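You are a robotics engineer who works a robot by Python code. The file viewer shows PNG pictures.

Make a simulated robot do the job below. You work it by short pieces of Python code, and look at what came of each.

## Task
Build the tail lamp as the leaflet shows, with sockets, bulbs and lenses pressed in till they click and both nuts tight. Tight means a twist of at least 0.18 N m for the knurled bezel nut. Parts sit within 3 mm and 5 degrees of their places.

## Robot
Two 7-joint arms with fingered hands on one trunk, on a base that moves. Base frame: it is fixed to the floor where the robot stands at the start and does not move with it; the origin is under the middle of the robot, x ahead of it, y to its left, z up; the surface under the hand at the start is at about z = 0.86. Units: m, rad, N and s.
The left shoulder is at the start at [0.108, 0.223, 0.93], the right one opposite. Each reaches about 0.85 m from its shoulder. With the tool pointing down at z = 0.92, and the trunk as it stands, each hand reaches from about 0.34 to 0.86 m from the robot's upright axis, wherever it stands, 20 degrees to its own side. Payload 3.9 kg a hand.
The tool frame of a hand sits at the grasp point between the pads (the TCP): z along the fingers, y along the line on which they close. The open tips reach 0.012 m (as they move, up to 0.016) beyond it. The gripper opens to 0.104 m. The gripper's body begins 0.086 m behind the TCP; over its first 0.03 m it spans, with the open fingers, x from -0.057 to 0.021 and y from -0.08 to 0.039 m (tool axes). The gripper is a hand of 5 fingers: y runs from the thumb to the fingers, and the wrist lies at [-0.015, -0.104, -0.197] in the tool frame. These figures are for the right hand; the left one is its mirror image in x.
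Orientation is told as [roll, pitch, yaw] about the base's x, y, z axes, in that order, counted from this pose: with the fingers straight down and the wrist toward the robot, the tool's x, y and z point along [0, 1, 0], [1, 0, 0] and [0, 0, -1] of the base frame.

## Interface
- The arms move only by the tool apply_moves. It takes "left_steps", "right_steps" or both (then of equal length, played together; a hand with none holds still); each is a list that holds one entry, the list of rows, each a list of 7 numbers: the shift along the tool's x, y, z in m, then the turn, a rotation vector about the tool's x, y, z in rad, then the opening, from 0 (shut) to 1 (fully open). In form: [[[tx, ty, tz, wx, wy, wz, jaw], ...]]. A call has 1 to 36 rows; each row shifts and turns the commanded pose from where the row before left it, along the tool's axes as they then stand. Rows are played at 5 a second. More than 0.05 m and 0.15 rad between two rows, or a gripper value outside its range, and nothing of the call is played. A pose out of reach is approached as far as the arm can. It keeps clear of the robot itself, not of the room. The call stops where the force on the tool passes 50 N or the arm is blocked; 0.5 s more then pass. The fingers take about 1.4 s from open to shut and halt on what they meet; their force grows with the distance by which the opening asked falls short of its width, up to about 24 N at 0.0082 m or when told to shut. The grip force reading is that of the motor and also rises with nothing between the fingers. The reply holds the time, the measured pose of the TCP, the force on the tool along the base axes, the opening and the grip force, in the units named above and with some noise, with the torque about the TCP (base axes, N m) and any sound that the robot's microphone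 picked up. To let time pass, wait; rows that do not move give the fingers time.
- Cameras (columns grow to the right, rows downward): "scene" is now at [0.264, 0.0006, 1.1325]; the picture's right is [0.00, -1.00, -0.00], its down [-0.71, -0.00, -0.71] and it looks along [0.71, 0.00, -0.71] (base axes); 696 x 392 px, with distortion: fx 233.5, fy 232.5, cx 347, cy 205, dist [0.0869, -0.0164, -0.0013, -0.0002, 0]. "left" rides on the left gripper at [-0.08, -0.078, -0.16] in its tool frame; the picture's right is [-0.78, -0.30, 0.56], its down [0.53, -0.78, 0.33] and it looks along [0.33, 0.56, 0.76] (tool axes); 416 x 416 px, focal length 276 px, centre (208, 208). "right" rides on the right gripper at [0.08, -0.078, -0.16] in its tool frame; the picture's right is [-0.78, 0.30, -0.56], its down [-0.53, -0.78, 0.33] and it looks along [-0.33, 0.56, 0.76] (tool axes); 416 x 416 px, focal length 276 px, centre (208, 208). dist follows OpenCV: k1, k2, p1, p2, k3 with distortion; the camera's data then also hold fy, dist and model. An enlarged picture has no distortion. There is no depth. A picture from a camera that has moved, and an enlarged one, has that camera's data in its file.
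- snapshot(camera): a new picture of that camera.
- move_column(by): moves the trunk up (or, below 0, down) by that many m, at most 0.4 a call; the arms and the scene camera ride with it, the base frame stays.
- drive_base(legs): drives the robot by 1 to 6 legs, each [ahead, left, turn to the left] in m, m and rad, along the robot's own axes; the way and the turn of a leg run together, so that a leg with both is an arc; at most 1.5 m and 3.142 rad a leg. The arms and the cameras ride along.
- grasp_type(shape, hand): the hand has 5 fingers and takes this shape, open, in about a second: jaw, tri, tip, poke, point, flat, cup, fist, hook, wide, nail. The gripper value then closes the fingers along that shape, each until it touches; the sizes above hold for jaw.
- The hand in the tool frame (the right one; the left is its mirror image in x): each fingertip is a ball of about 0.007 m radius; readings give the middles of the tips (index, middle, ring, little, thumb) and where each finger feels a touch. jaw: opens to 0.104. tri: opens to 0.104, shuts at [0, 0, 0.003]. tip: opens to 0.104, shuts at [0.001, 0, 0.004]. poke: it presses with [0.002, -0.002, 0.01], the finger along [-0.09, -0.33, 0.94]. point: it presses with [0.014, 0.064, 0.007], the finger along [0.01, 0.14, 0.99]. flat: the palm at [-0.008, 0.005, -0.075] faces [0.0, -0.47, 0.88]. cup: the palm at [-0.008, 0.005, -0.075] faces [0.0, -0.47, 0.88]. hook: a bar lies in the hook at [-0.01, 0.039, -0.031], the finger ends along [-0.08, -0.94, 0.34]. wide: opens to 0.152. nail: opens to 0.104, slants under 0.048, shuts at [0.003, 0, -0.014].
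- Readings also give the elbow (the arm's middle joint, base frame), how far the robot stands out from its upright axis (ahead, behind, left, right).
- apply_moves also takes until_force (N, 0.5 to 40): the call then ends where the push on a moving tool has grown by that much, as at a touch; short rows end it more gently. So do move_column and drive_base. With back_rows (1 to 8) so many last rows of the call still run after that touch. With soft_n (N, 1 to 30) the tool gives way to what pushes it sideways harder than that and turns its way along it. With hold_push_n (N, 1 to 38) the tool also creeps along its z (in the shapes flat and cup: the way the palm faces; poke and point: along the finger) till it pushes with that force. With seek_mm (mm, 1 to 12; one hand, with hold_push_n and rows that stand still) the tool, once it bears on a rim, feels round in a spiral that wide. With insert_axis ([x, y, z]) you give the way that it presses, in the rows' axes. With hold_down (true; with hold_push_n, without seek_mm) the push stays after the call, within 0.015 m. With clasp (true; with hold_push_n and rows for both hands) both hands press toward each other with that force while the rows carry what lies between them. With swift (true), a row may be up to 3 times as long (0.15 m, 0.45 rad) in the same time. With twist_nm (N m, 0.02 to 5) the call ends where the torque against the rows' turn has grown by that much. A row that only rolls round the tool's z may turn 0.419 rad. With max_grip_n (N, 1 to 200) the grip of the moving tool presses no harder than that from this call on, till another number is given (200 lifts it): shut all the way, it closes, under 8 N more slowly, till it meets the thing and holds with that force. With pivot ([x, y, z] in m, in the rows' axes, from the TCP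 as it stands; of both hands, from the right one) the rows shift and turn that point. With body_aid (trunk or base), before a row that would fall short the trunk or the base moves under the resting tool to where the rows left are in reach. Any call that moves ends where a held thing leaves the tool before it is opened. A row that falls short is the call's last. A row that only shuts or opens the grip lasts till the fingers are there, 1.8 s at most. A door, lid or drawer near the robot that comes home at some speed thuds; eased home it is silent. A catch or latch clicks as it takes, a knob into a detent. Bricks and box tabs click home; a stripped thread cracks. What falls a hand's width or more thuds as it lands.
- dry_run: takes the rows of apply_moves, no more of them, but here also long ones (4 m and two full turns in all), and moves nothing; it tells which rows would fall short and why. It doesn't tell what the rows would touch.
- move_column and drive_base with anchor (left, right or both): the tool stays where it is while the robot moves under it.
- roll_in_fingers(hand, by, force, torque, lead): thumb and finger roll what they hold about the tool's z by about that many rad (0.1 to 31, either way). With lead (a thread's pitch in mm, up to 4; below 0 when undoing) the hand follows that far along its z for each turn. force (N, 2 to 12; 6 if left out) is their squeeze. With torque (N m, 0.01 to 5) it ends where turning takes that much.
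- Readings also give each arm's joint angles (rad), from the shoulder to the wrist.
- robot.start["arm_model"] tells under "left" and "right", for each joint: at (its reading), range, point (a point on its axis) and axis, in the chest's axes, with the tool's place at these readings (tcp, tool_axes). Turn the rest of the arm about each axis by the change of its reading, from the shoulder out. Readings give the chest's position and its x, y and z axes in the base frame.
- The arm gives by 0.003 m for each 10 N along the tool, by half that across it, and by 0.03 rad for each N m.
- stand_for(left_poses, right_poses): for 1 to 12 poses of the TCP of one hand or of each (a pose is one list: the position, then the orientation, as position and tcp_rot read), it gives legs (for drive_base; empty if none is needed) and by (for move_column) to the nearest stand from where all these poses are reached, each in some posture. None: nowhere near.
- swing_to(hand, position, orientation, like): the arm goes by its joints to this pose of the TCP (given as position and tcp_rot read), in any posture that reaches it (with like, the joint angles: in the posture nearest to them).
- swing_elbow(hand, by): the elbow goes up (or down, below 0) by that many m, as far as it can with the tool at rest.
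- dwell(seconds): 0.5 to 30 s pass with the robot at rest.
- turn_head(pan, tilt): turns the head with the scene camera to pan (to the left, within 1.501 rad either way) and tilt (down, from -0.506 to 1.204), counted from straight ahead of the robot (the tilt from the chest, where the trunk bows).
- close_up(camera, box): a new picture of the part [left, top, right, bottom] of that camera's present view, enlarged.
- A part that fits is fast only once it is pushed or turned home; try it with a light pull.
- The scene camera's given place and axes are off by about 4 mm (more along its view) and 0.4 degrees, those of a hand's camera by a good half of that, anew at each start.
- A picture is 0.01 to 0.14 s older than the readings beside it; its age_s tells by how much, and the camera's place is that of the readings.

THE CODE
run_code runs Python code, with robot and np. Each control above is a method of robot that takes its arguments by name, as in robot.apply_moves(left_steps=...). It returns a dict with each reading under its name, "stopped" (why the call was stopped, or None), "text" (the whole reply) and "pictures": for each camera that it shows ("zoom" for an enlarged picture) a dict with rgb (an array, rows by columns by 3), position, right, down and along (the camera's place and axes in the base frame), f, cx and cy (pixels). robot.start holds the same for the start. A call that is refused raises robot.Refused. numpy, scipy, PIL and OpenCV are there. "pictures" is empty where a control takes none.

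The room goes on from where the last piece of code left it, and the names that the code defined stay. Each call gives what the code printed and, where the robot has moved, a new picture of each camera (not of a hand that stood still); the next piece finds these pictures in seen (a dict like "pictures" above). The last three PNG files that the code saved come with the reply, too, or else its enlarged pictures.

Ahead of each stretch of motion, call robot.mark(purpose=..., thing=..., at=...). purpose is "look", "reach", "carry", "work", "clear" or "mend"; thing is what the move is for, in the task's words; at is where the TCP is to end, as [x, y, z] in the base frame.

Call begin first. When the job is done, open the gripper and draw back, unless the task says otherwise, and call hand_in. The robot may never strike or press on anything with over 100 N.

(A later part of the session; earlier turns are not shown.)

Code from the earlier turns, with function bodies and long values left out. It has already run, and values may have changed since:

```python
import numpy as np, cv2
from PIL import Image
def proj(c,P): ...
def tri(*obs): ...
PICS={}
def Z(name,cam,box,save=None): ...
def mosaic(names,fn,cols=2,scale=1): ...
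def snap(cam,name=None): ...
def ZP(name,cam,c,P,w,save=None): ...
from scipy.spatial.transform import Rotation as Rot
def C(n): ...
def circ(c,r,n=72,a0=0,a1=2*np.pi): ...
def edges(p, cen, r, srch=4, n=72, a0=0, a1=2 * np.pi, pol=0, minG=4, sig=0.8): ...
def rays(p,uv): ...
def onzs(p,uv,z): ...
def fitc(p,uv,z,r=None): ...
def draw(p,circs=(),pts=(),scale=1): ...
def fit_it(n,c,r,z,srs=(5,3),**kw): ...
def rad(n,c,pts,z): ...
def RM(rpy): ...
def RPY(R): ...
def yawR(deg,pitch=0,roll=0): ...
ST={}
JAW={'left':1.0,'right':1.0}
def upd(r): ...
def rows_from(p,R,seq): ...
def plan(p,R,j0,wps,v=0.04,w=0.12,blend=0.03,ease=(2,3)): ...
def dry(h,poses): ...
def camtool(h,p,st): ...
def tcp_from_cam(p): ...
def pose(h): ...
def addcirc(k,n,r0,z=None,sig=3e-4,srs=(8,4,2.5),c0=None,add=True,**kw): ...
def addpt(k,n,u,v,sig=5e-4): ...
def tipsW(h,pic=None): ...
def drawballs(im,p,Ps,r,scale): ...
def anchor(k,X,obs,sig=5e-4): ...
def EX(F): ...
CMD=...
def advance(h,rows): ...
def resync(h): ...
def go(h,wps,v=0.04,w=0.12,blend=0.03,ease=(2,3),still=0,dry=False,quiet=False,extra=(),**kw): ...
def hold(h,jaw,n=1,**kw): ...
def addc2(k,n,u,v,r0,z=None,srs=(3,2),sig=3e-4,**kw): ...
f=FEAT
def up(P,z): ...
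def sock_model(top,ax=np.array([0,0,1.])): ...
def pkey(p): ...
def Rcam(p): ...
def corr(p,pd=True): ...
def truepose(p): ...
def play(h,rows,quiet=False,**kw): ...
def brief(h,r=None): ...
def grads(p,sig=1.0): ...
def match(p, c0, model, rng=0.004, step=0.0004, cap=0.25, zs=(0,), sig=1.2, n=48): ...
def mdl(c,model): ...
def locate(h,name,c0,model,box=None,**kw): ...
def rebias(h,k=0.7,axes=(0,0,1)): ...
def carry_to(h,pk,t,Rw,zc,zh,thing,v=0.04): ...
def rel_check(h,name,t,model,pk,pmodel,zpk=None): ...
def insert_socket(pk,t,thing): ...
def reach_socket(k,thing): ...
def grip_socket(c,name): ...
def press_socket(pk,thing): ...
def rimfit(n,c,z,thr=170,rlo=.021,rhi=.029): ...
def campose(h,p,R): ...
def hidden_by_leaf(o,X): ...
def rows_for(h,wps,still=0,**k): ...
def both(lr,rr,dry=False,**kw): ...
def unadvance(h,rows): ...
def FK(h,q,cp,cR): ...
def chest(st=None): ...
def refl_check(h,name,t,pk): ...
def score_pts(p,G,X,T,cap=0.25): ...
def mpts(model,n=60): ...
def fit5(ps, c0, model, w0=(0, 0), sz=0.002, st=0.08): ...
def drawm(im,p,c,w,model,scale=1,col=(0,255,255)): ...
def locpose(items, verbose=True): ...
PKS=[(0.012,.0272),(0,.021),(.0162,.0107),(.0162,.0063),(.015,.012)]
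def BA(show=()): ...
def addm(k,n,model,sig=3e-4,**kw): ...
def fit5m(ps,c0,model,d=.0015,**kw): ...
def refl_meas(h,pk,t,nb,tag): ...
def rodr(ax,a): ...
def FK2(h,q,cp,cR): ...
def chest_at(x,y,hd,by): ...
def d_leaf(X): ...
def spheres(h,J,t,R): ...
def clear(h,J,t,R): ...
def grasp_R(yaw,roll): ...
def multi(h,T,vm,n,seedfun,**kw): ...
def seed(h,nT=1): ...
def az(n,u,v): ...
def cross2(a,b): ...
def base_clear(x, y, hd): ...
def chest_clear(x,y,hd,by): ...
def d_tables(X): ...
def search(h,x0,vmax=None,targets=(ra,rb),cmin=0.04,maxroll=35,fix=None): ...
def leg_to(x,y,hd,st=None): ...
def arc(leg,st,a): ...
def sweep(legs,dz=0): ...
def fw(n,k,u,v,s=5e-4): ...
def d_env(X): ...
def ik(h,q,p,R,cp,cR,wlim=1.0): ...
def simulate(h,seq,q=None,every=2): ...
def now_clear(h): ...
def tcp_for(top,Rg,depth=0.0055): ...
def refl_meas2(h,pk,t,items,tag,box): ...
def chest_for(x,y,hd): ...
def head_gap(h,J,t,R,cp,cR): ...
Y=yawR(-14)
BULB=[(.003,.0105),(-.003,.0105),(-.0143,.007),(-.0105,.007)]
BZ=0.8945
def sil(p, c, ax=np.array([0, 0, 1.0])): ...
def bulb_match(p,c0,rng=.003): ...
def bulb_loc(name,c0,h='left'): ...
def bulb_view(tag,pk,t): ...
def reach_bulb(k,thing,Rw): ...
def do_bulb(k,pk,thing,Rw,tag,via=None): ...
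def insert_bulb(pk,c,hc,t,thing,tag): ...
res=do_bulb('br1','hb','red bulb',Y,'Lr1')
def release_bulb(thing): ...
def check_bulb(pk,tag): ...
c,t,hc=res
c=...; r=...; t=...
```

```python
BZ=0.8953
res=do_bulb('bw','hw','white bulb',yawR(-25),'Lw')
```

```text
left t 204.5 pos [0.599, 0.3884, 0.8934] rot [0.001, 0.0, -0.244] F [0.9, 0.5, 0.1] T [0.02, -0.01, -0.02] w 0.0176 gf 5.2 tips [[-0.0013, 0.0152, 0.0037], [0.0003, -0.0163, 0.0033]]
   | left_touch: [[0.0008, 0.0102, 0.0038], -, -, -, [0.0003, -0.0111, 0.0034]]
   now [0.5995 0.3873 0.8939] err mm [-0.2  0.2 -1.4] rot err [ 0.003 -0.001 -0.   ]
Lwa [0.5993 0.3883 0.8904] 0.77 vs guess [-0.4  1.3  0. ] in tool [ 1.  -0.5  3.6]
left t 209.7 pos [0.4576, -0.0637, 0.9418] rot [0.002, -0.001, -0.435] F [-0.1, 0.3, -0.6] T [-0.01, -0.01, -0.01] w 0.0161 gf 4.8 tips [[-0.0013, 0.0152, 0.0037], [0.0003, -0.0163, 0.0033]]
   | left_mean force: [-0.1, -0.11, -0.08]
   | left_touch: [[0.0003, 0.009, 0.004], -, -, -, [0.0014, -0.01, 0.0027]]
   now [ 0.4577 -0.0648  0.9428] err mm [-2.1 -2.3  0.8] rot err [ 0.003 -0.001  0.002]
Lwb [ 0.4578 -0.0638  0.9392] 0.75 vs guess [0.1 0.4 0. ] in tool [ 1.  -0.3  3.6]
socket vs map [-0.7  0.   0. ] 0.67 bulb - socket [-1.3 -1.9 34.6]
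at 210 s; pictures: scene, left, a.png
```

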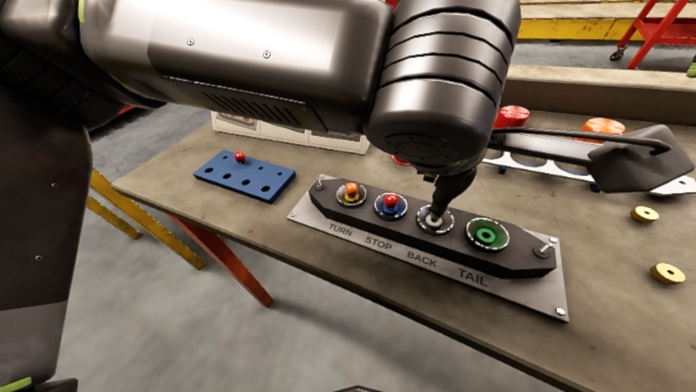

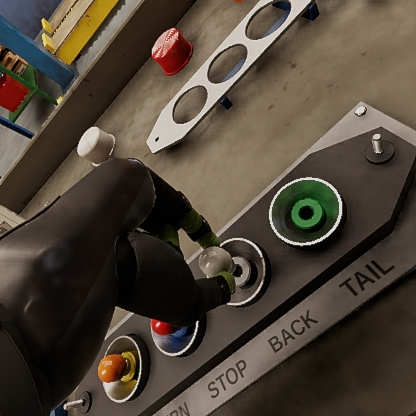

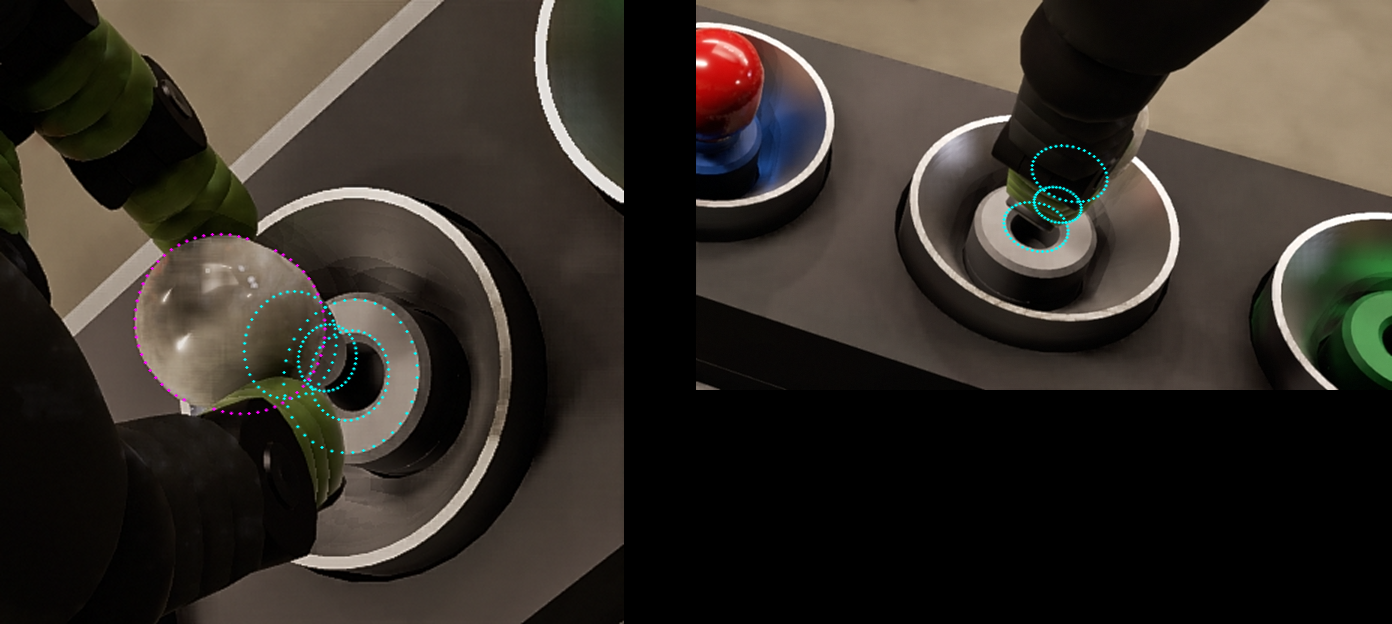

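```python
c,t,hc=res
if insert_bulb('hw',c,hc,t,'white bulb','x'):
    release_bulb('white bulb'); r=reach_bulb('br2','red bulb',Y)
    if not r['stopped']:
        c,t,im=bulb_loc('Lbr21',f['br2']); mosaic([im,check_bulb('hw','Sbw5')],'a.png')
else: bulb_view('Lwc','hw',t)
```

```text
left t 211.6 pos [0.4602, -0.0607, 0.9209] rot [0.002, -0.005, -0.437] F [-1.0, -0.4, 5.6] T [-0.01, -0.06, 0.0] w 0.0162 gf 4.7 tips [[-0.0008, 0.0138, 0.004], [0.0003, -0.0163, 0.0033]]
   | left_touch: [[-0.0004, 0.0099, 0.0039], -, -, -, [-0.0003, -0.0114, 0.003]]
   | heard: snap
   now [ 0.4599 -0.0631  0.9212] err mm [-0.8 -1.9  1.6] rot err [ 0.    -0.004 -0.001]
left t 213.3 pos [0.4602, -0.0628, 0.9217] rot [0.0, 0.0, -0.436] F [-0.2, -0.4, 3.0] T [0.03, -0.03, 0.01] w 0.0321 gf 2.1 tips [[0.0001, 0.0205, 0.003], [-0.0004, -0.0215, 0.0014]]
   | left_touch: [[-0.0032, 0.0226, 0.0107], -, -, -, [-0.0038, -0.0248, 0.0109]]
   now [ 0.4599 -0.0632  0.9215] err mm [-0.8 -2.1 -0.1] rot err [ 0.002 -0.002  0.002]
left t 217.4 pos [0.5864, 0.3393, 0.8951] rot [0.001, 0.002, -0.247] F [1.0, -1.5, -0.4] T [0.01, -0.02, -0.01] w 0.0335 gf 0.1 tips [[-0.0005, 0.023, 0.0039], [0.0002, -0.024, 0.0027]]
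   now [0.5865 0.3387 0.8954] err mm [-0.9 -0.3 -0.9] rot err [ 0.003  0.002 -0.003]
Lbr21 [0.5869 0.3389 0.8902] 0.79 vs guess [-0.5  0.   0. ] in tool [0.3 0.3 5.3]
at 217 s; pictures: scene, left, a.png
```

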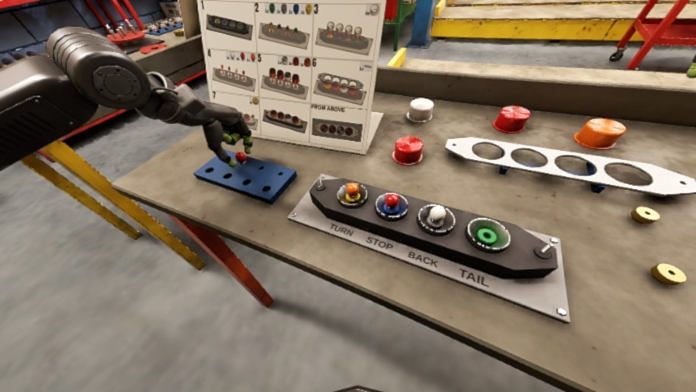

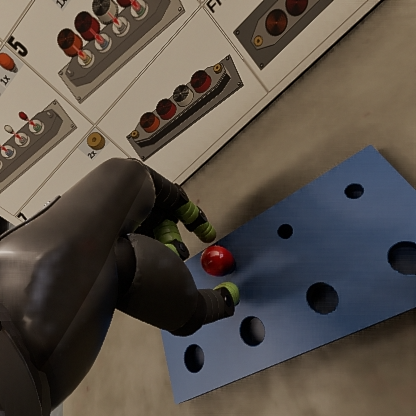

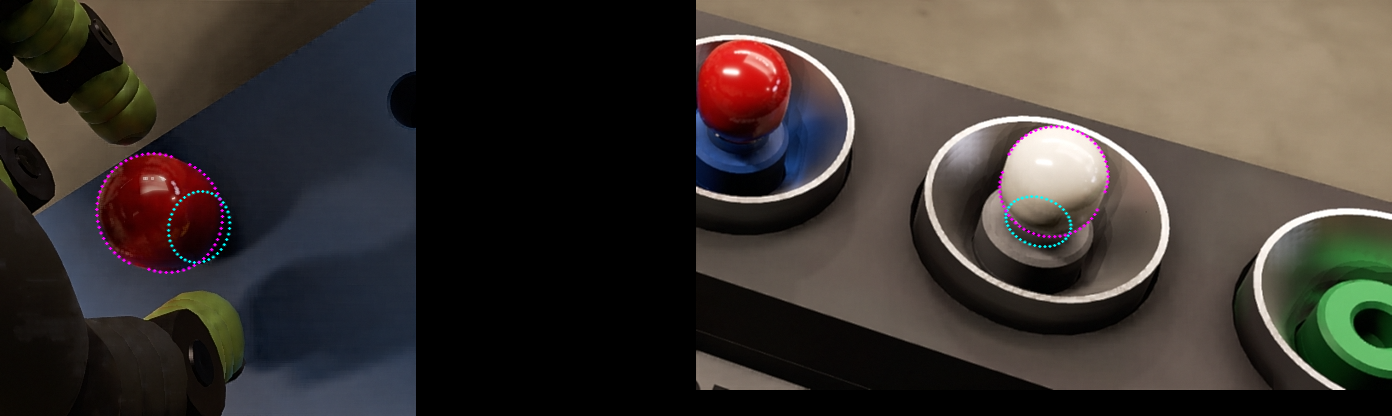

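```python
res=do_bulb('br2','hg','red bulb',yawR(-35),'Lr2')
```

```text
left t 218.8 pos [0.5865, 0.3387, 0.894] rot [0.001, 0.002, -0.247] F [0.6, 0.1, -0.9] T [0.0, 0.02, -0.01] w 0.0198 gf 5.2 tips [[-0.0006, 0.015, 0.0034], [-0.001, -0.0163, 0.0031]]
   | left_touch: [[0.0003, 0.0106, 0.0042], -, -, -, [0.0002, -0.0109, 0.0033]]
   now [0.5878 0.3386 0.8938] err mm [ 0.4 -0.4 -1.5] rot err [ 0.005  0.003 -0.005]
Lr2a [0.5873 0.3393 0.8902] 0.7 vs guess [-0.1  0.4  0. ] in tool [ 0.6 -0.7  3.6]
left t 223.8 pos [0.4408, -0.1308, 0.9396] rot [-0.001, -0.003, -0.615] F [0.5, -0.5, -1.4] T [0.03, -0.01, 0.01] w 0.0191 gf 5.2 tips [[-0.0011, 0.0148, 0.0044], [-0.0004, -0.0156, 0.0022]]
   | left_mean force: [-0.01, 0.06, -0.13]
   | left_touch: [[0.0, 0.0104, 0.0042], -, -, -, [-0.0002, -0.0111, 0.0018]]
   now [ 0.441  -0.131   0.9396] err mm [-1.5 -0.8 -2.4] rot err [ 0.001  0.    -0.007]
Lr2b [ 0.4414 -0.1302  0.9359] 0.71 vs guess [0.6 0.3 0. ] in tool [ 0.9 -0.1  3.6]
socket vs map [-1.1  0.2  0. ] 0.62 bulb - socket [ 0.2 -0.7 31.2]
at 224 s; pictures: scene, left, a.png
```

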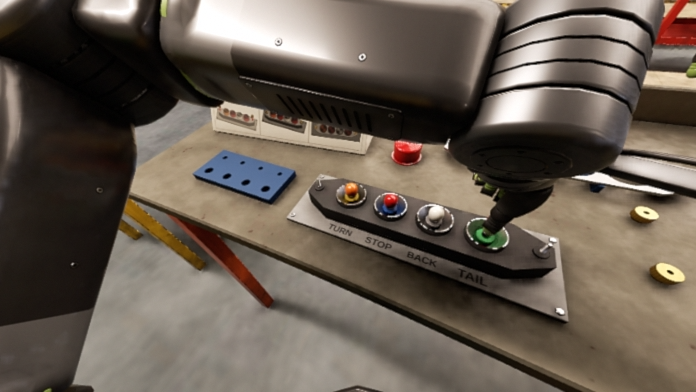

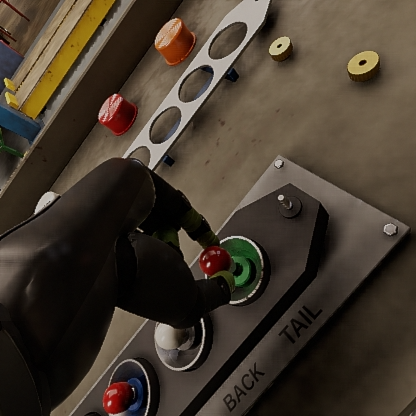

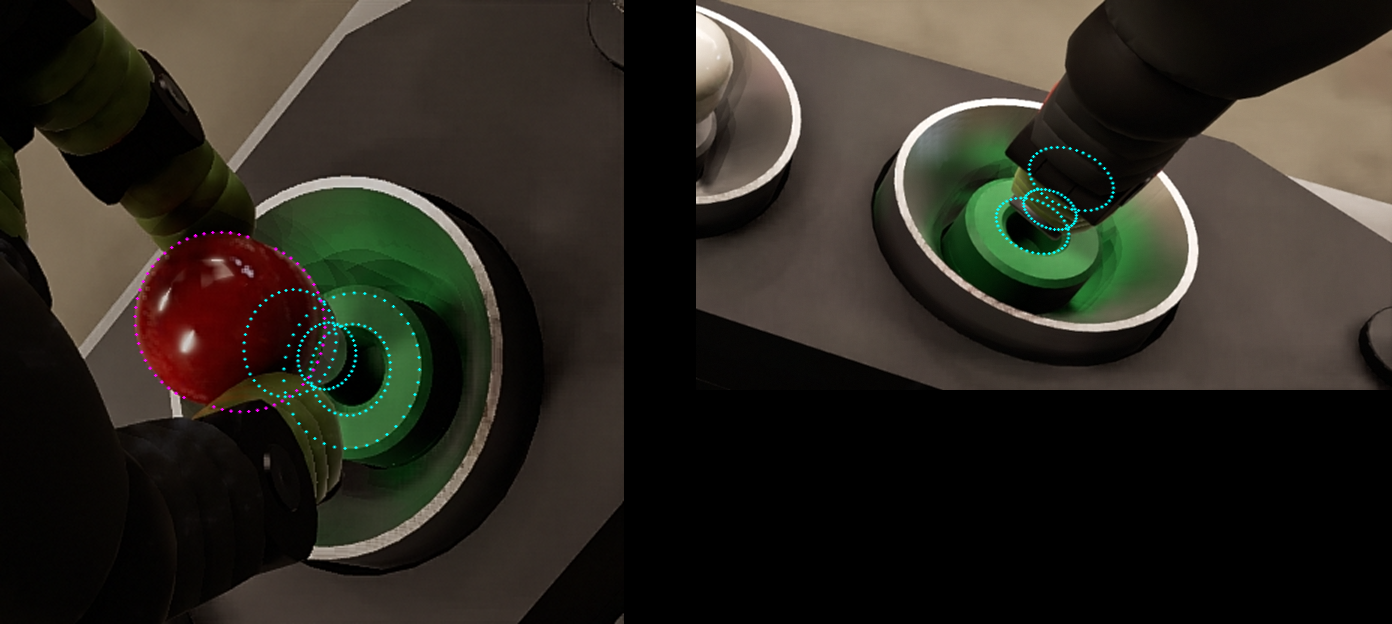

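```python
c,t,hc=res
ok=insert_bulb('hg',c,hc,t,'red bulb','x')
if ok: release_bulb('red bulb')
print({k:f[k] for k in('lo','lr1','lr2','lw')})
LENS=[(-.003,.029),(-.0317,.029),(-.0317,.032),(-.0347,.032)]
mosaic([draw(C(n),mdl(f[k],LENS)) for n,k in(('L4_red','lr1'),('R2_lr','lr2'),('R1_lw','lw'),('R3_lo','lo'))],'a.png',2,1.6)
```

```text
left t 225.6 pos [0.4411, -0.1311, 0.9211] rot [-0.001, -0.004, -0.616] F [-1.7, 1.9, 3.4] T [0.01, 0.03, -0.01] w 0.0183 gf 5.0 tips [[-0.0012, 0.0141, 0.0025], [-0.0013, -0.0172, 0.0025]]
   | left_touch: [[0.0003, 0.0087, 0.0032], -, -, -, [-0.0001, -0.0116, 0.0025]]
   | heard: snap
   now [ 0.4421 -0.1314  0.9217] err mm [-0.2 -1.7  0.4] rot err [-0.002 -0.003 -0.006]
left t 227.1 pos [0.4411, -0.1303, 0.9231] rot [-0.001, -0.001, -0.617] F [-0.3, 0.2, 0.4] T [0.03, 0.0, -0.02] w 0.0294 gf 0.1 tips [[0.0003, 0.0202, 0.0041], [-0.0013, -0.0231, 0.0033]]
   now [ 0.4412 -0.1299  0.9218] err mm [-1.2 -0.2 -1.5] rot err [ 0.001 -0.002 -0.007]
{'lo': array([ 0.7529, -0.395 ,  0.8947]), 'lr1': array([ 0.6692, -0.0203,  0.8947]), 'lr2': array([ 0.8068, -0.2501,  0.8947]), 'lw': array([ 0.8444, -0.0478,  0.8947])}
at 227 s; pictures: scene, left, a.png
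```

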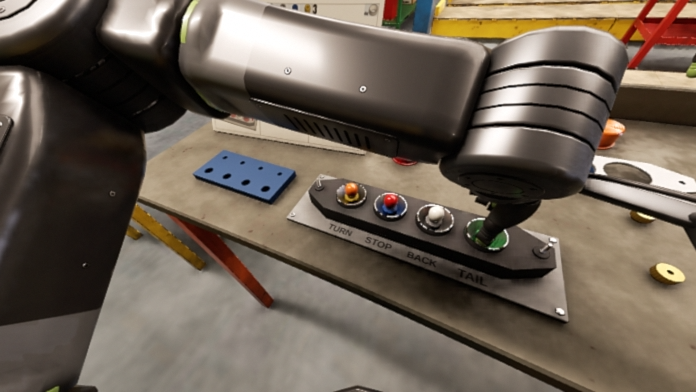

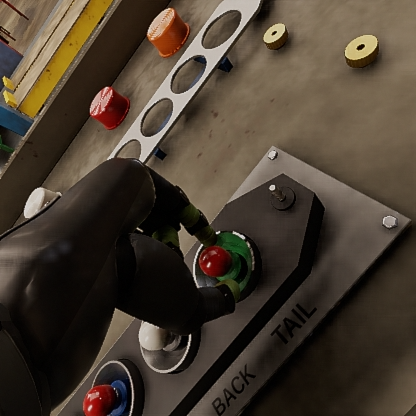

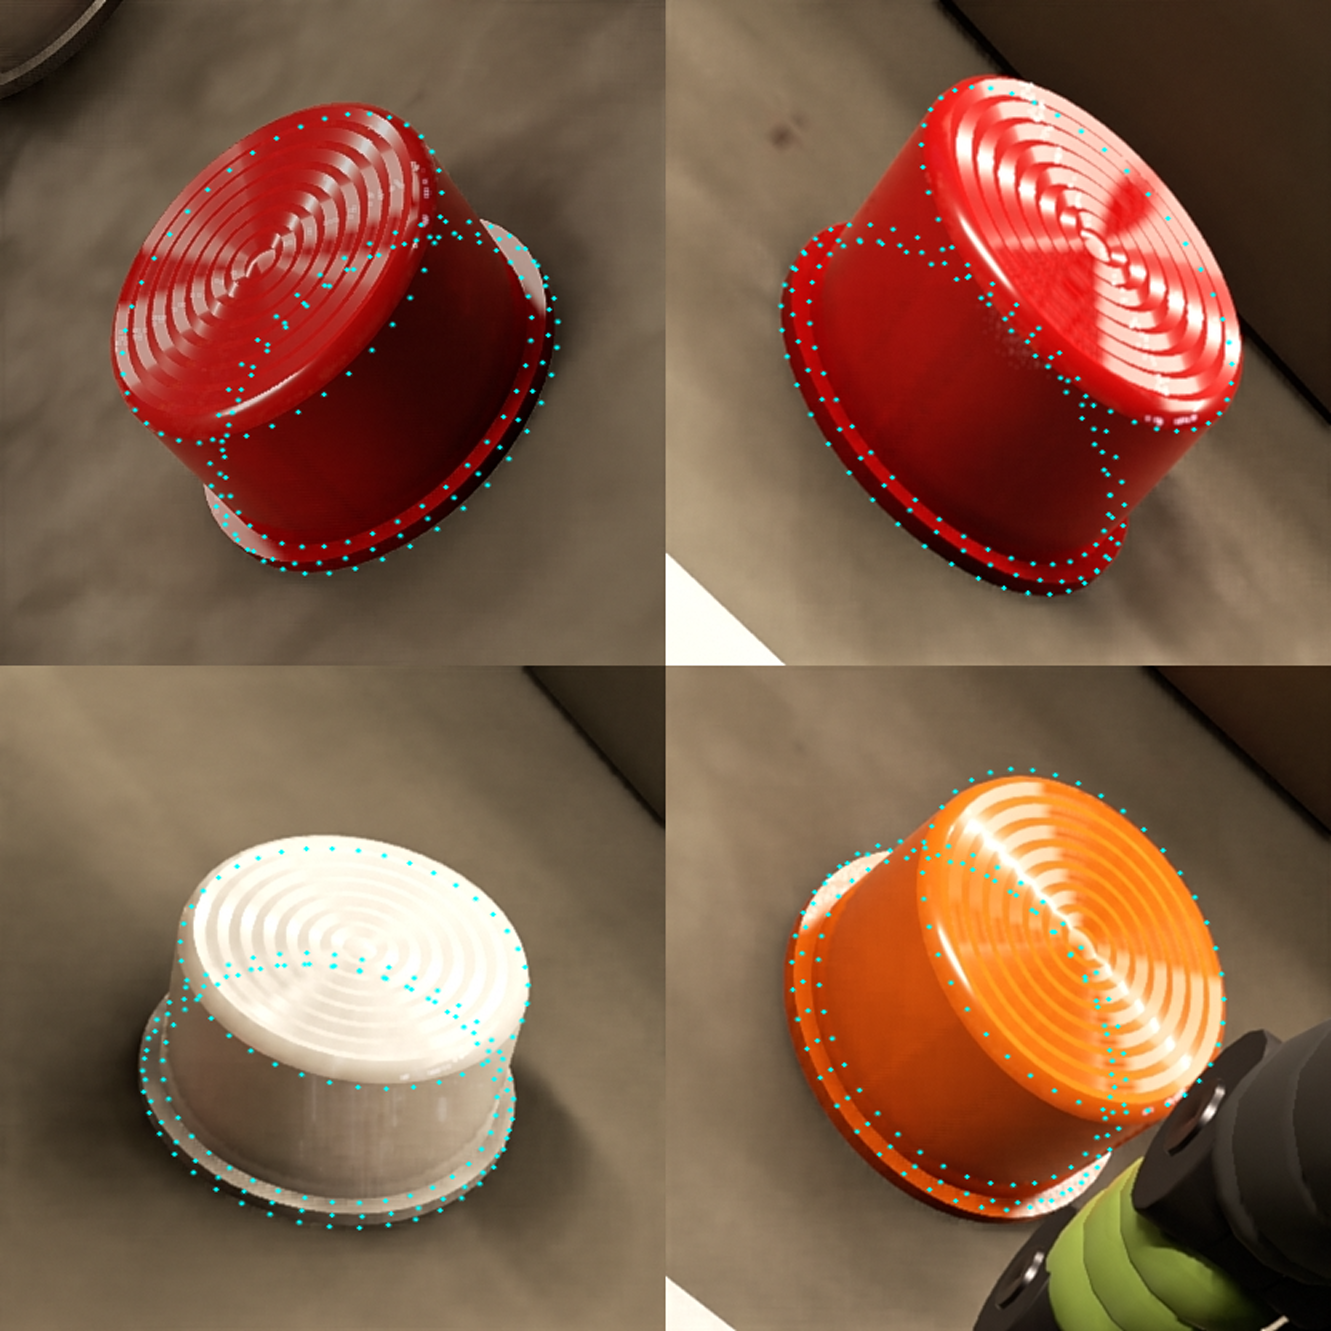

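```python
YL=yawR(-25); YRo=yawR(-12)
LZ=0.886
sl=plan(*CMD['left'],JAW['left'],[(up(CMD['left'][0],0.962),None,0.3),(up(f['lr1'],0.962),YL,0.72),(up(f['lr1'],0.918),YL,0.72)],v=0.035,blend=[0.025,0.035],ease=(2,4))
sr=plan(*CMD['right'],JAW['right'],[(up(f['lo'],0.975),YRo,0.72),(up(f['lo'],0.918),YRo,0.72)],v=0.03,blend=0.04,ease=(2,4))
simulate('left',sl,every=4); simulate('right',sr,every=4)
lr=rows_from(*CMD['left'],sl)+[[0,0,0,0,0,0,.72]]; rr=rows_from(*CMD['right'],sr)+[[0,0,0,0,0,0,.72]]
both(lr,rr,dry=True)
```

```text
0 [ 0.442 -0.13   0.935] err 0.0 q [ 2.3  0.1 -1.6  1.9  1.4 -1.2  1.3] elb [0.39 0.24 1.15] env 0.266 6 tips 0.291 tab 0.096 0.183
4 [ 0.541 -0.082  0.962] err 0.0 q [ 2.3  0.2 -1.6  1.6  1.5 -1.2  1. ] elb [0.39 0.28 1.14] env 0.175 6 tips 0.2 tab 0.123 0.189
8 [ 0.658 -0.025  0.956] err 0.0 q [ 2.2  0.3 -1.6  1.3  1.5 -1.2  0.7] elb [0.41 0.28 1.11] env 0.056 6 tips 0.097 tab 0.117 0.171
11 [ 0.669 -0.02   0.918] err 0.0 q [ 2.1  0.3 -1.7  1.3  1.5 -1.1  0.7] elb [0.41 0.29 1.09] env 0.037 6 tips 0.079 tab 0.079 0.155
0 [ 0.586 -0.327  1.047] err 0.0 q [ 2.1  0.9 -1.1  1.6 -1.9  1.8 -2.4] elb [ 0.3  -0.48  1.06] env 0.265 2 tips 0.26 tab 0.208 0.112
4 [ 0.674 -0.363  1.009] err 0.0 q [ 2.   0.8 -1.2  1.3 -2.   1.6 -2.6] elb [ 0.33 -0.45  1.05] env 0.167 2 tips 0.159 tab 0.17 0.105
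8 [ 0.751 -0.394  0.951] err 0.0 q [ 1.9  0.7 -1.2  0.8 -2.   1.4 -2.8] elb [ 0.36 -0.41  1.04] env 0.067 2 tips 0.06 tab 0.112 0.097
11 [ 0.753 -0.395  0.918] err 0.0 q [ 1.9  0.7 -1.2  0.9 -2.   1.3 -2.8] elb [ 0.36 -0.42  1.02] env 0.045 2 tips 0.055 tab 0.079 0.086
13 every row is in reach
left fingertips at the last pose, as now bent (base frame): [[0.686, -0.029, 0.912], [0.668, -0.012, 0.973], [0.674, 0.004, 0.98], [0.678, 0.016, 0.985], [0.647, -0.012, 0.913]]
right fingertips at the last pose, as now bent (base frame): [[0.792, -0.405, 0.913], [0.748, -0.405, 0.964], [0.742, -0.42, 0.972], [0.738, -0.43, 0.979], [0.715, -0.388, 0.914]]
at 227 s; pictures: scene
```

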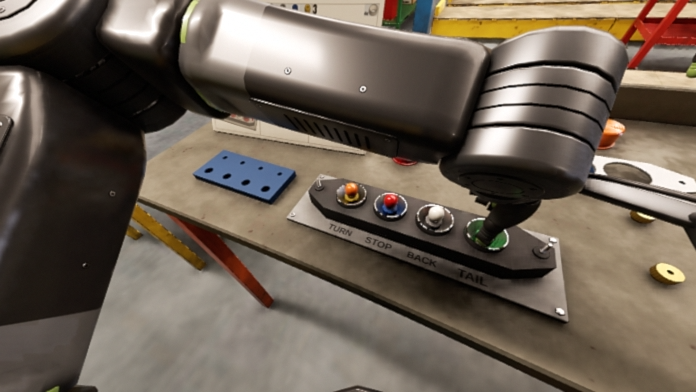

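```python
YRo=yawR(-24)
sr=plan(*CMD['right'],JAW['right'],[(up(f['lo'],0.975),YRo,0.72),(up(f['lo'],0.918),YRo,0.72)],v=0.03,blend=0.04,ease=(2,4))
rr=rows_from(*CMD['right'],sr)+[[0,0,0,0,0,0,.72]]
robot.mark(purpose='reach',thing='red lens (left hand) and orange lens (right hand)',at=[float(x) for x in up(f['lr1'],LZ)])
r=both(lr,rr)
HB4={'left':[150,175,320,345],'right':[96,175,266,345]}
def lens_model(p,c):
    a=np.degrees(np.arctan2(*(p['position']-c)[1::-1]))
    return [(-.0317,.032,a-95,a+95),(-.0347,.032,a-80,a+80),(-.0317,.029,a-80,a+80),(-.0012,.0283,a+100,a+260)]
def lens_loc(h,name,c0,**kw):
    p=corr(Z(name,h,HB4[h])); M=lens_model(p,c0); c,s=match(p,c0,M,**kw); t,R=tcp_from_cam(PICS[name])
    print(name,c,round(s,2),'vs guess',((c-c0)*1000).round(1),'in tool',(R.T@(c-t)*1000).round(1))
    return c,R.T@(c-t),drawm(draw(p,pts=proj(p,c),scale=1.5),p,c,np.zeros(3),M,1.5)
cl,tl,im=lens_loc('left','Ll1',f['lr1']); cr,tr,im2=lens_loc('right','Rl1',f['lo'])
mosaic([im,im2],'a.png')
Image.fromarray(check_bulb('hg','Sbg5')).save('b.png')
```

```text
left t 229.8 pos [0.6685, -0.0213, 0.9177] rot [-0.002, -0.006, -0.438] F [0.5, 0.3, -0.5] T [0.01, -0.03, 0.03] w 0.074 gf 0.1 tips [[0.0002, 0.0442, 0.0044], [-0.0003, -0.0451, 0.0033]]
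   now [ 0.6683 -0.0221  0.9181] err mm [-0.9 -1.8  0.1] rot err [ 0.    -0.004 -0.002]
right t 229.8 pos [0.7534, -0.3968, 0.917] rot [-0.001, 0.002, -0.419] F [-0.7, 0.1, 0.5] T [0.01, 0.03, -0.01] w 0.0765 gf 0.0 tips [[0.0003, 0.0438, 0.004], [-0.0003, -0.0453, 0.0025]]
   now [ 0.7527 -0.3962  0.9206] err mm [-0.1 -1.3  2.6] rot err [ 0.     0.005 -0.003]
Ll1 [ 0.6696 -0.0202  0.8947] 0.8 vs guess [0.4 0.1 0. ] in tool [ 2.3  0.3 23.4]
Rl1 [ 0.7526 -0.3952  0.8947] 0.75 vs guess [-0.3 -0.2  0. ] in tool [ 0.9 -0.5 26. ]
at 230 s; pictures: scene, right, left, a.png, b.png
```

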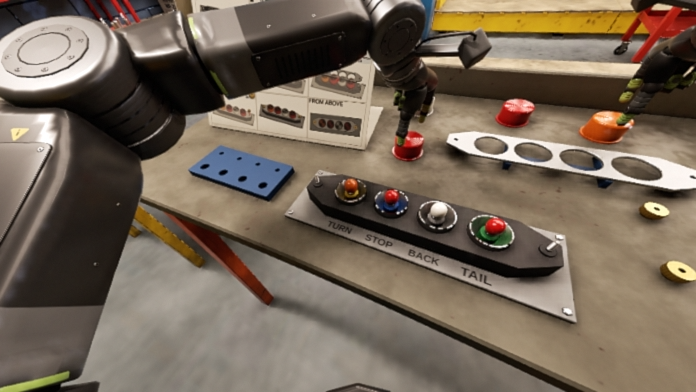

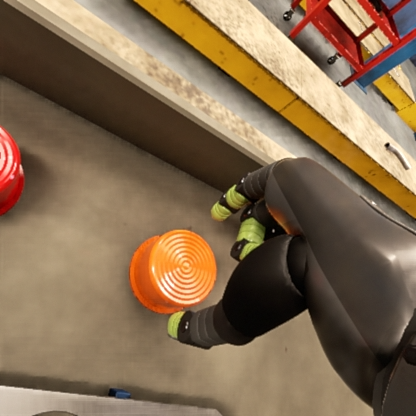

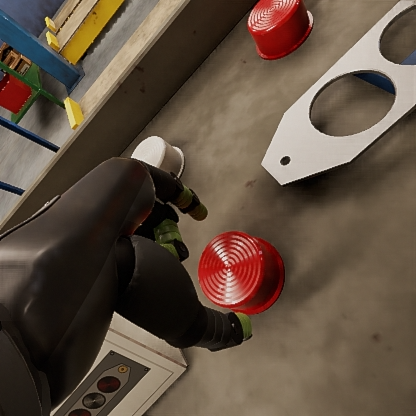

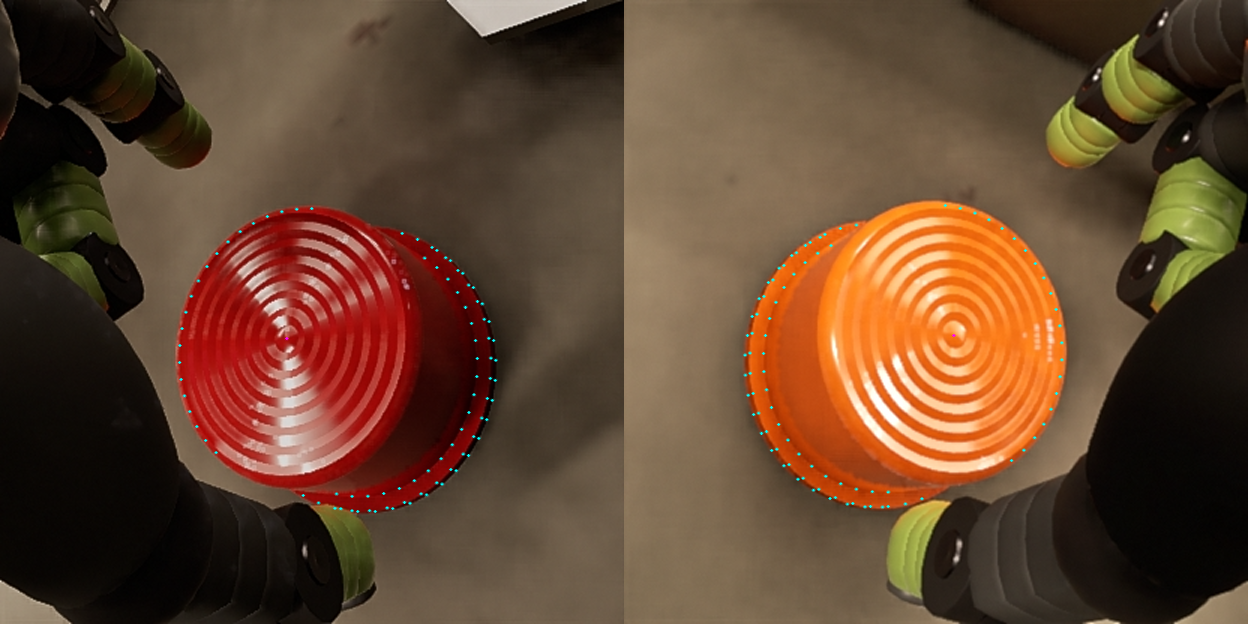

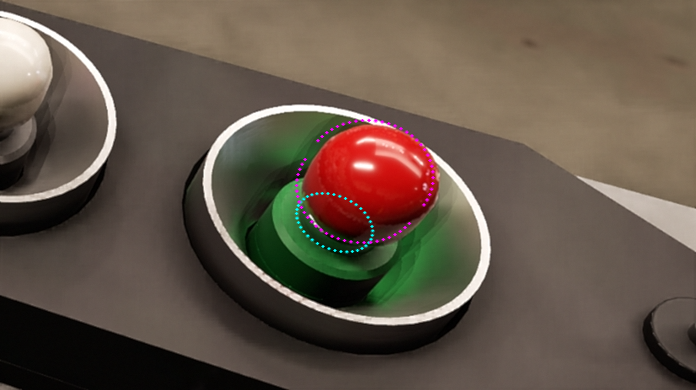

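```python
Z('L9_bz','left',[250,60,400,210]);Z('L9_bz2','left',[316,0,416,100])
rebias('left',0.6,(1,1,1)); rebias('right',0.6,(1,1,1)); LZ=0.884
lr=rows_for('left',[(up(cl,LZ),YL,0.65)],v=0.015,ease=(1,2),still=1); rr=rows_for('right',[(up(cr,LZ),YRo,0.65)],v=0.015,ease=(1,2),still=1)
n=max(len(lr),len(rr)); lr+=[lr[-1]]*(n-len(lr)); rr+=[rr[-1]]*(n-len(rr))
r=both(lr+[[0,0,0,0,0,0,0]],rr+[[0,0,0,0,0,0,0]],max_grip_n=10)
cl,tl,im=lens_loc('left','Ll2',cl); cr,tr,im2=lens_loc('right','Rl2',cr)
mosaic([im,im2],'a.png')
```

```text
rebias [-0.5 -0.9 -0.1]
rebias [ 0.1 -0.9  0.5]
left t 232.5 pos [0.6685, -0.0214, 0.8839] rot [-0.002, -0.006, -0.438] F [-0.6, -0.6, 0.6] T [-0.01, -0.05, 0.01] w 0.05 gf 10.1 tips [[-0.0002, 0.0319, 0.0039], [-0.0004, -0.0347, 0.0033]]
   | left_mean force: [-0.09, 0.13, -0.16]
   | left_touch: [[0.0014, 0.027, 0.0042], -, -, -, [-0.0011, -0.0303, 0.0022]]
   now [ 0.6703 -0.0215  0.8827] err mm [ 0.7 -1.3 -1.3] rot err [-0.001 -0.003 -0.003]
right t 232.5 pos [0.7519, -0.3956, 0.8828] rot [-0.001, 0.002, -0.419] F [-0.2, -0.2, -0.5] T [0.0, -0.02, 0.0] w 0.0514 gf 10.1 tips [[-0.0002, 0.0317, 0.004], [-0.0002, -0.0357, 0.0032]]
   | right_mean force: [-0.03, 0.07, -0.02]
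   | right_touch: [[0.0009, 0.0289, 0.0035], -, -, -, [0.0003, -0.0304, 0.0032]]
   now [ 0.7512 -0.394   0.886 ] err mm [-1.3  1.2  2. ] rot err [ 0.001  0.004 -0.   ]
Ll2 [ 0.6691 -0.0199  0.8947] 0.55 vs guess [-0.5  0.3  0. ] in tool [  1.   -1.7 -12. ]
Rl2 [ 0.7518 -0.3927  0.8947] 0.6 vs guess [-0.8  2.5  0. ] in tool [ 1.4 -0.1 -8.7]
at 232 s; pictures: scene, right, left, a.png
```

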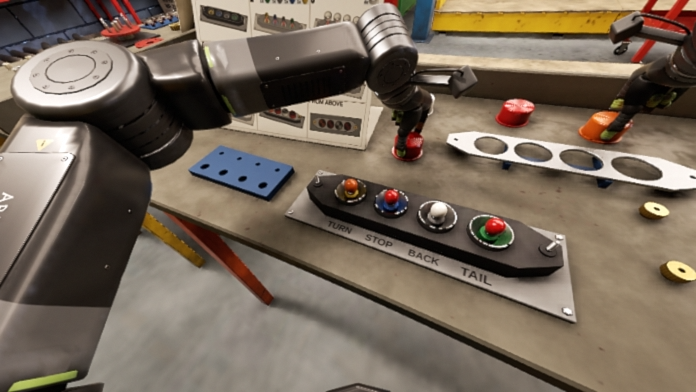

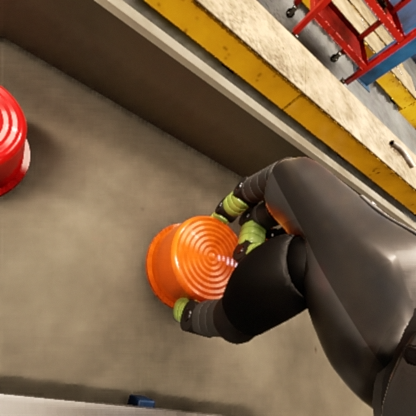

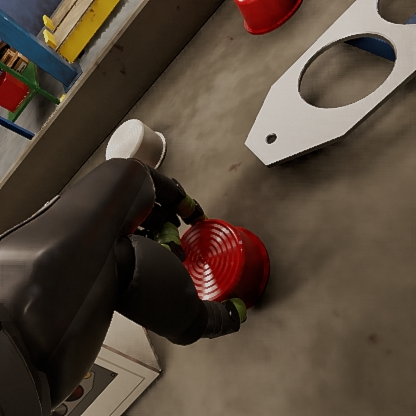

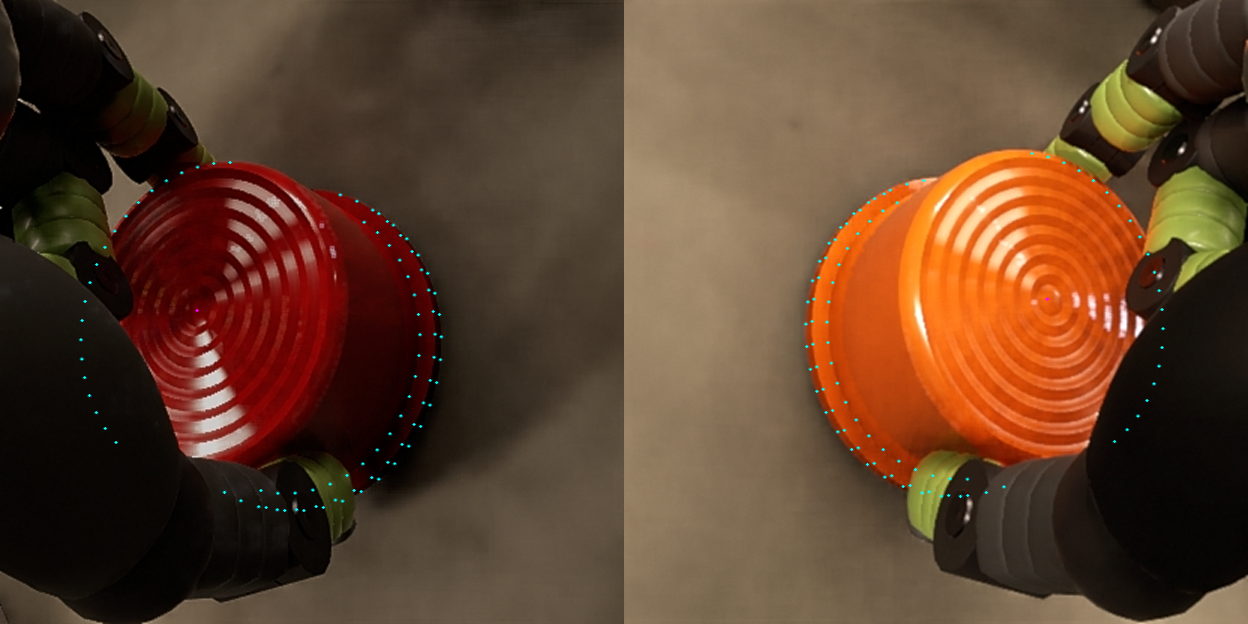

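```python
Y20=yawR(-20); tl=np.array([0.0008,-0.0015,-0.0113])
def lens_meas(h,pk,t,tag,nbs):
    Lf=snap(h); Z(tag,h,HB4[h]); it=[]
    for i,(cw,m,wd) in enumerate(nbs):
        ZP(tag+str(i),h,corr(Lf),cw,wd); it.append((tag+str(i),cw,m))
    ZP(tag+'s','scene',corr(snap('scene')),up(f[pk],.92),150)
    a=np.degrees(np.arctan2(*(PICS[tag]['position']-f[pk])[1::-1]))
    it.append((tag,f[pk],[(0.012,.0272,a-70,a+30)] if h=='left' else [(0.012,.0272,a-30,a+70)]))
    if len(nbs): it=it[:-1]
    locpose(it)
    tp,R=truepose(tag); p=C(tag); M=lens_model(p,tp); M=M[:3]+[(-.0012,.0283,a+180-(80 if h=='left' else -35),a+180-(35 if h=='left' else -80))]
    c,w,s=fit5m([p],tp+R@t,M,sz=.001,st=.04,d=.001)
    bot=c+Rot.from_rotvec(w).apply([0,0,-.0347])
    print(c,'tilt',np.degrees(w).round(1),round(s,2),'tool',R.T@(c-tp),'true tcp',tp,'bottom - pocket',(bot-f[pk]).round(4),'cmd',CMD[h][0])
    ps=C(tag+'s')
    mosaic([drawm(draw(p,mdl(f[pk],PKS[:1]),pts=proj(p,c),scale=1.5),p,c,w,M,1.5,(255,0,255)),drawm(draw(ps,mdl(f[pk],PKS[:1]),pts=proj(ps,c)),ps,c,w,[(-.0317,.032),(-.0012,.0283)],1,(255,0,255))],'a.png')
    return bot,tp
RIM=[(0,.02575),(0,.0245)]
carry_to('left','hb',tl,Y20,0.985,0.942,'red lens',v=0.03)
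bot,tp=lens_meas('left','hb',tl,'Ll3',[(up(f['hw'],.9102),RIM,120)])
```

```text
left t 235.7 pos [0.4792, 0.0058, 0.941] rot [0.0, -0.008, -0.354] F [0.0, 0.1, 0.0] T [-0.02, 0.0, 0.02] w 0.0499 gf 10.1 tips [[-0.0002, 0.0319, 0.0039], [-0.0004, -0.0347, 0.0033]]
   | left_touch: [[0.0007, 0.0279, 0.0045], -, -, -, [-0.0007, -0.0292, 0.0031]]
   now [0.4779 0.0043 0.9412] err mm [-0.3 -0.4 -0.8] rot err [ 0.001 -0.006 -0.007]
   Ll30 off [-0.6 -0.6  0. ] 0.92
pose error mm/mrad [ 0.5  0.6  0.2  0.  -0.   0. ] res 0.1
[0.4774 0.0059 0.9534] tilt [1.3 0.3 0. ] 0.63 tool [ 0.0006 -0.0013 -0.012 ] true tcp [0.4785 0.0049 0.9414] bottom - pocket [0.0001 0.0008 0.0305] cmd [0.4782 0.0047 0.942 ]
at 236 s; pictures: scene, left, a.png
```

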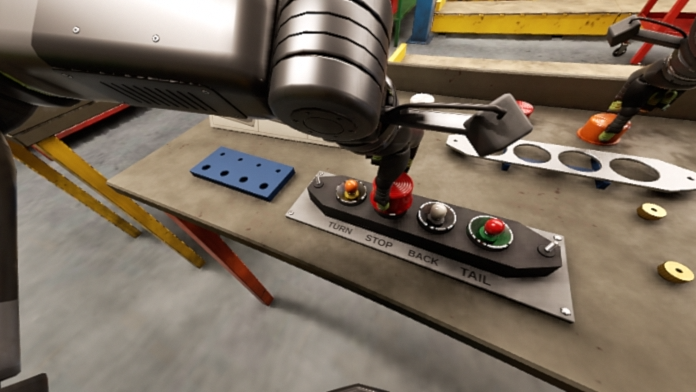

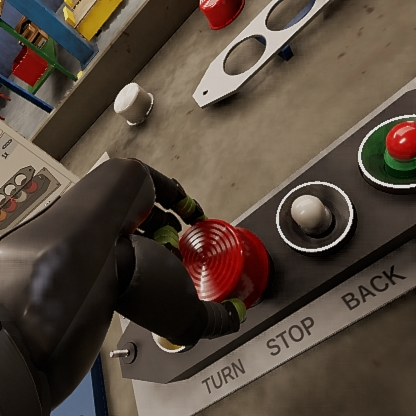

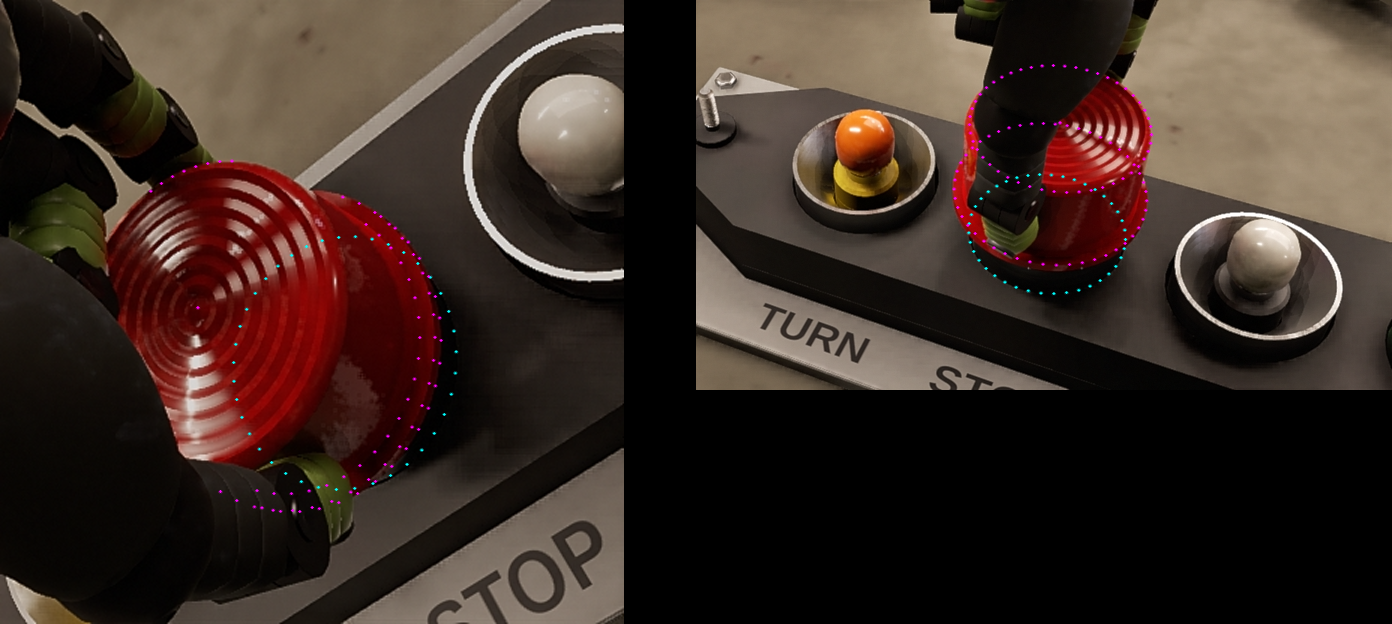

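```python
import inspect
robot.mark(purpose='work',thing='red lens into the STOP pocket',at=[0.4782,0.0041,0.9227])
p=CMD['left'][0].copy()
r=go('left',[(np.array([0.4782,0.0041,0.936]),None,0),(np.array([0.4782,0.0041,0.918]),None,0)],v=0.004,ease=(0,2),until_force=12)
print(r.get('heard'))
```

```text
left t 237.7 pos [0.4786, 0.004, 0.9218] rot [-0.004, -0.01, -0.355] F [-2.7, 1.4, 11.7] T [0.04, 0.08, 0.02] w 0.0504 gf 10.3 tips [[0.0011, 0.0297, 0.0046], [0.0003, -0.0356, 0.0026]]
   | left_touch: [[0.0013, 0.0255, 0.0039], -, -, -, [0.001, -0.0316, 0.0043]]
   | heard: snap
   now [0.4777 0.0035 0.9217] err mm [-0.5 -0.6  3.7] rot err [-0.002 -0.01  -0.007]
snap
at 238 s; pictures: scene, left
```

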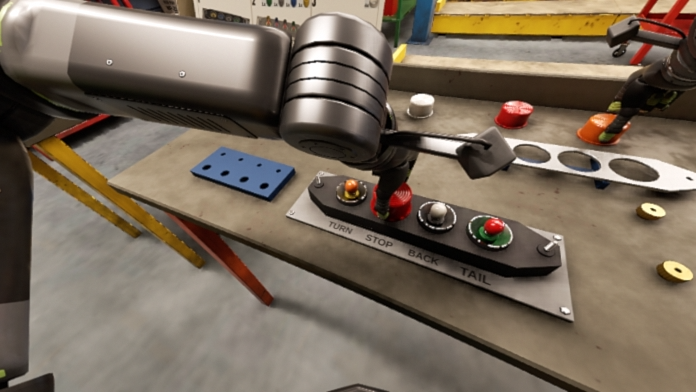

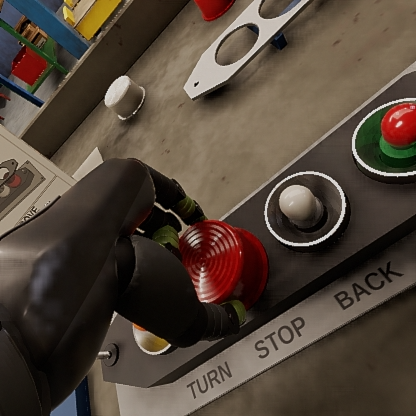

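```python
print(CMD['left'][0])
r=go('left',[(np.array([0.4782,0.0041,0.9242]),None,0)],v=0.004,ease=(0,0),still=3)
```

```text
[0.4782 0.0041 0.918 ]
left t 238.9 pos [0.478, 0.0043, 0.923] rot [0.001, -0.008, -0.355] F [-1.3, -0.4, 1.2] T [0.03, 0.0, 0.0] w 0.0504 gf 10.8 tips [[-0.0003, 0.0306, 0.0041], [0.0003, -0.0356, 0.0026]]
   | left_mean force: [-0.39, -0.54, 1.41]
   | left_touch: [[0.0013, 0.0263, 0.0036], -, -, -, [-0.0001, -0.0312, 0.0028]]
   now [0.4781 0.0039 0.9239] err mm [-0.1 -0.2 -0.3] rot err [ 0.001 -0.006 -0.007]
at 239 s; pictures: scene
```

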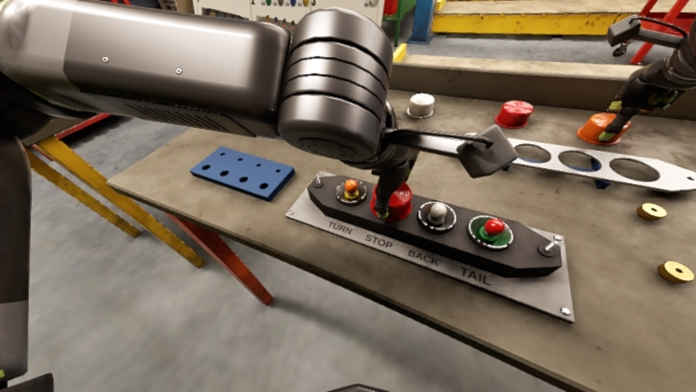

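```python
r=go('left',[(np.array([0.4782,0.0041,0.9265]),None,0)],v=0.004,ease=(0,0),still=3)
```

```text
left t 239.8 pos [0.4777, 0.0054, 0.9236] rot [0.0, -0.006, -0.354] F [-1.8, -0.8, -2.6] T [0.02, 0.03, 0.09] w 0.0504 gf 10.3 tips [[-0.0003, 0.0306, 0.0041], [0.0003, -0.0356, 0.0026]]
   | left_mean force: [-0.77, -1.0, -1.51]
   | left_touch: [[0.0016, 0.0262, 0.004], -, -, -, [-0.0008, -0.0311, 0.0031]]
   now [0.4771 0.0045 0.924 ] err mm [-1.1  0.4 -2.5] rot err [ 0.002 -0.004 -0.005]
at 240 s; pictures: scene
```

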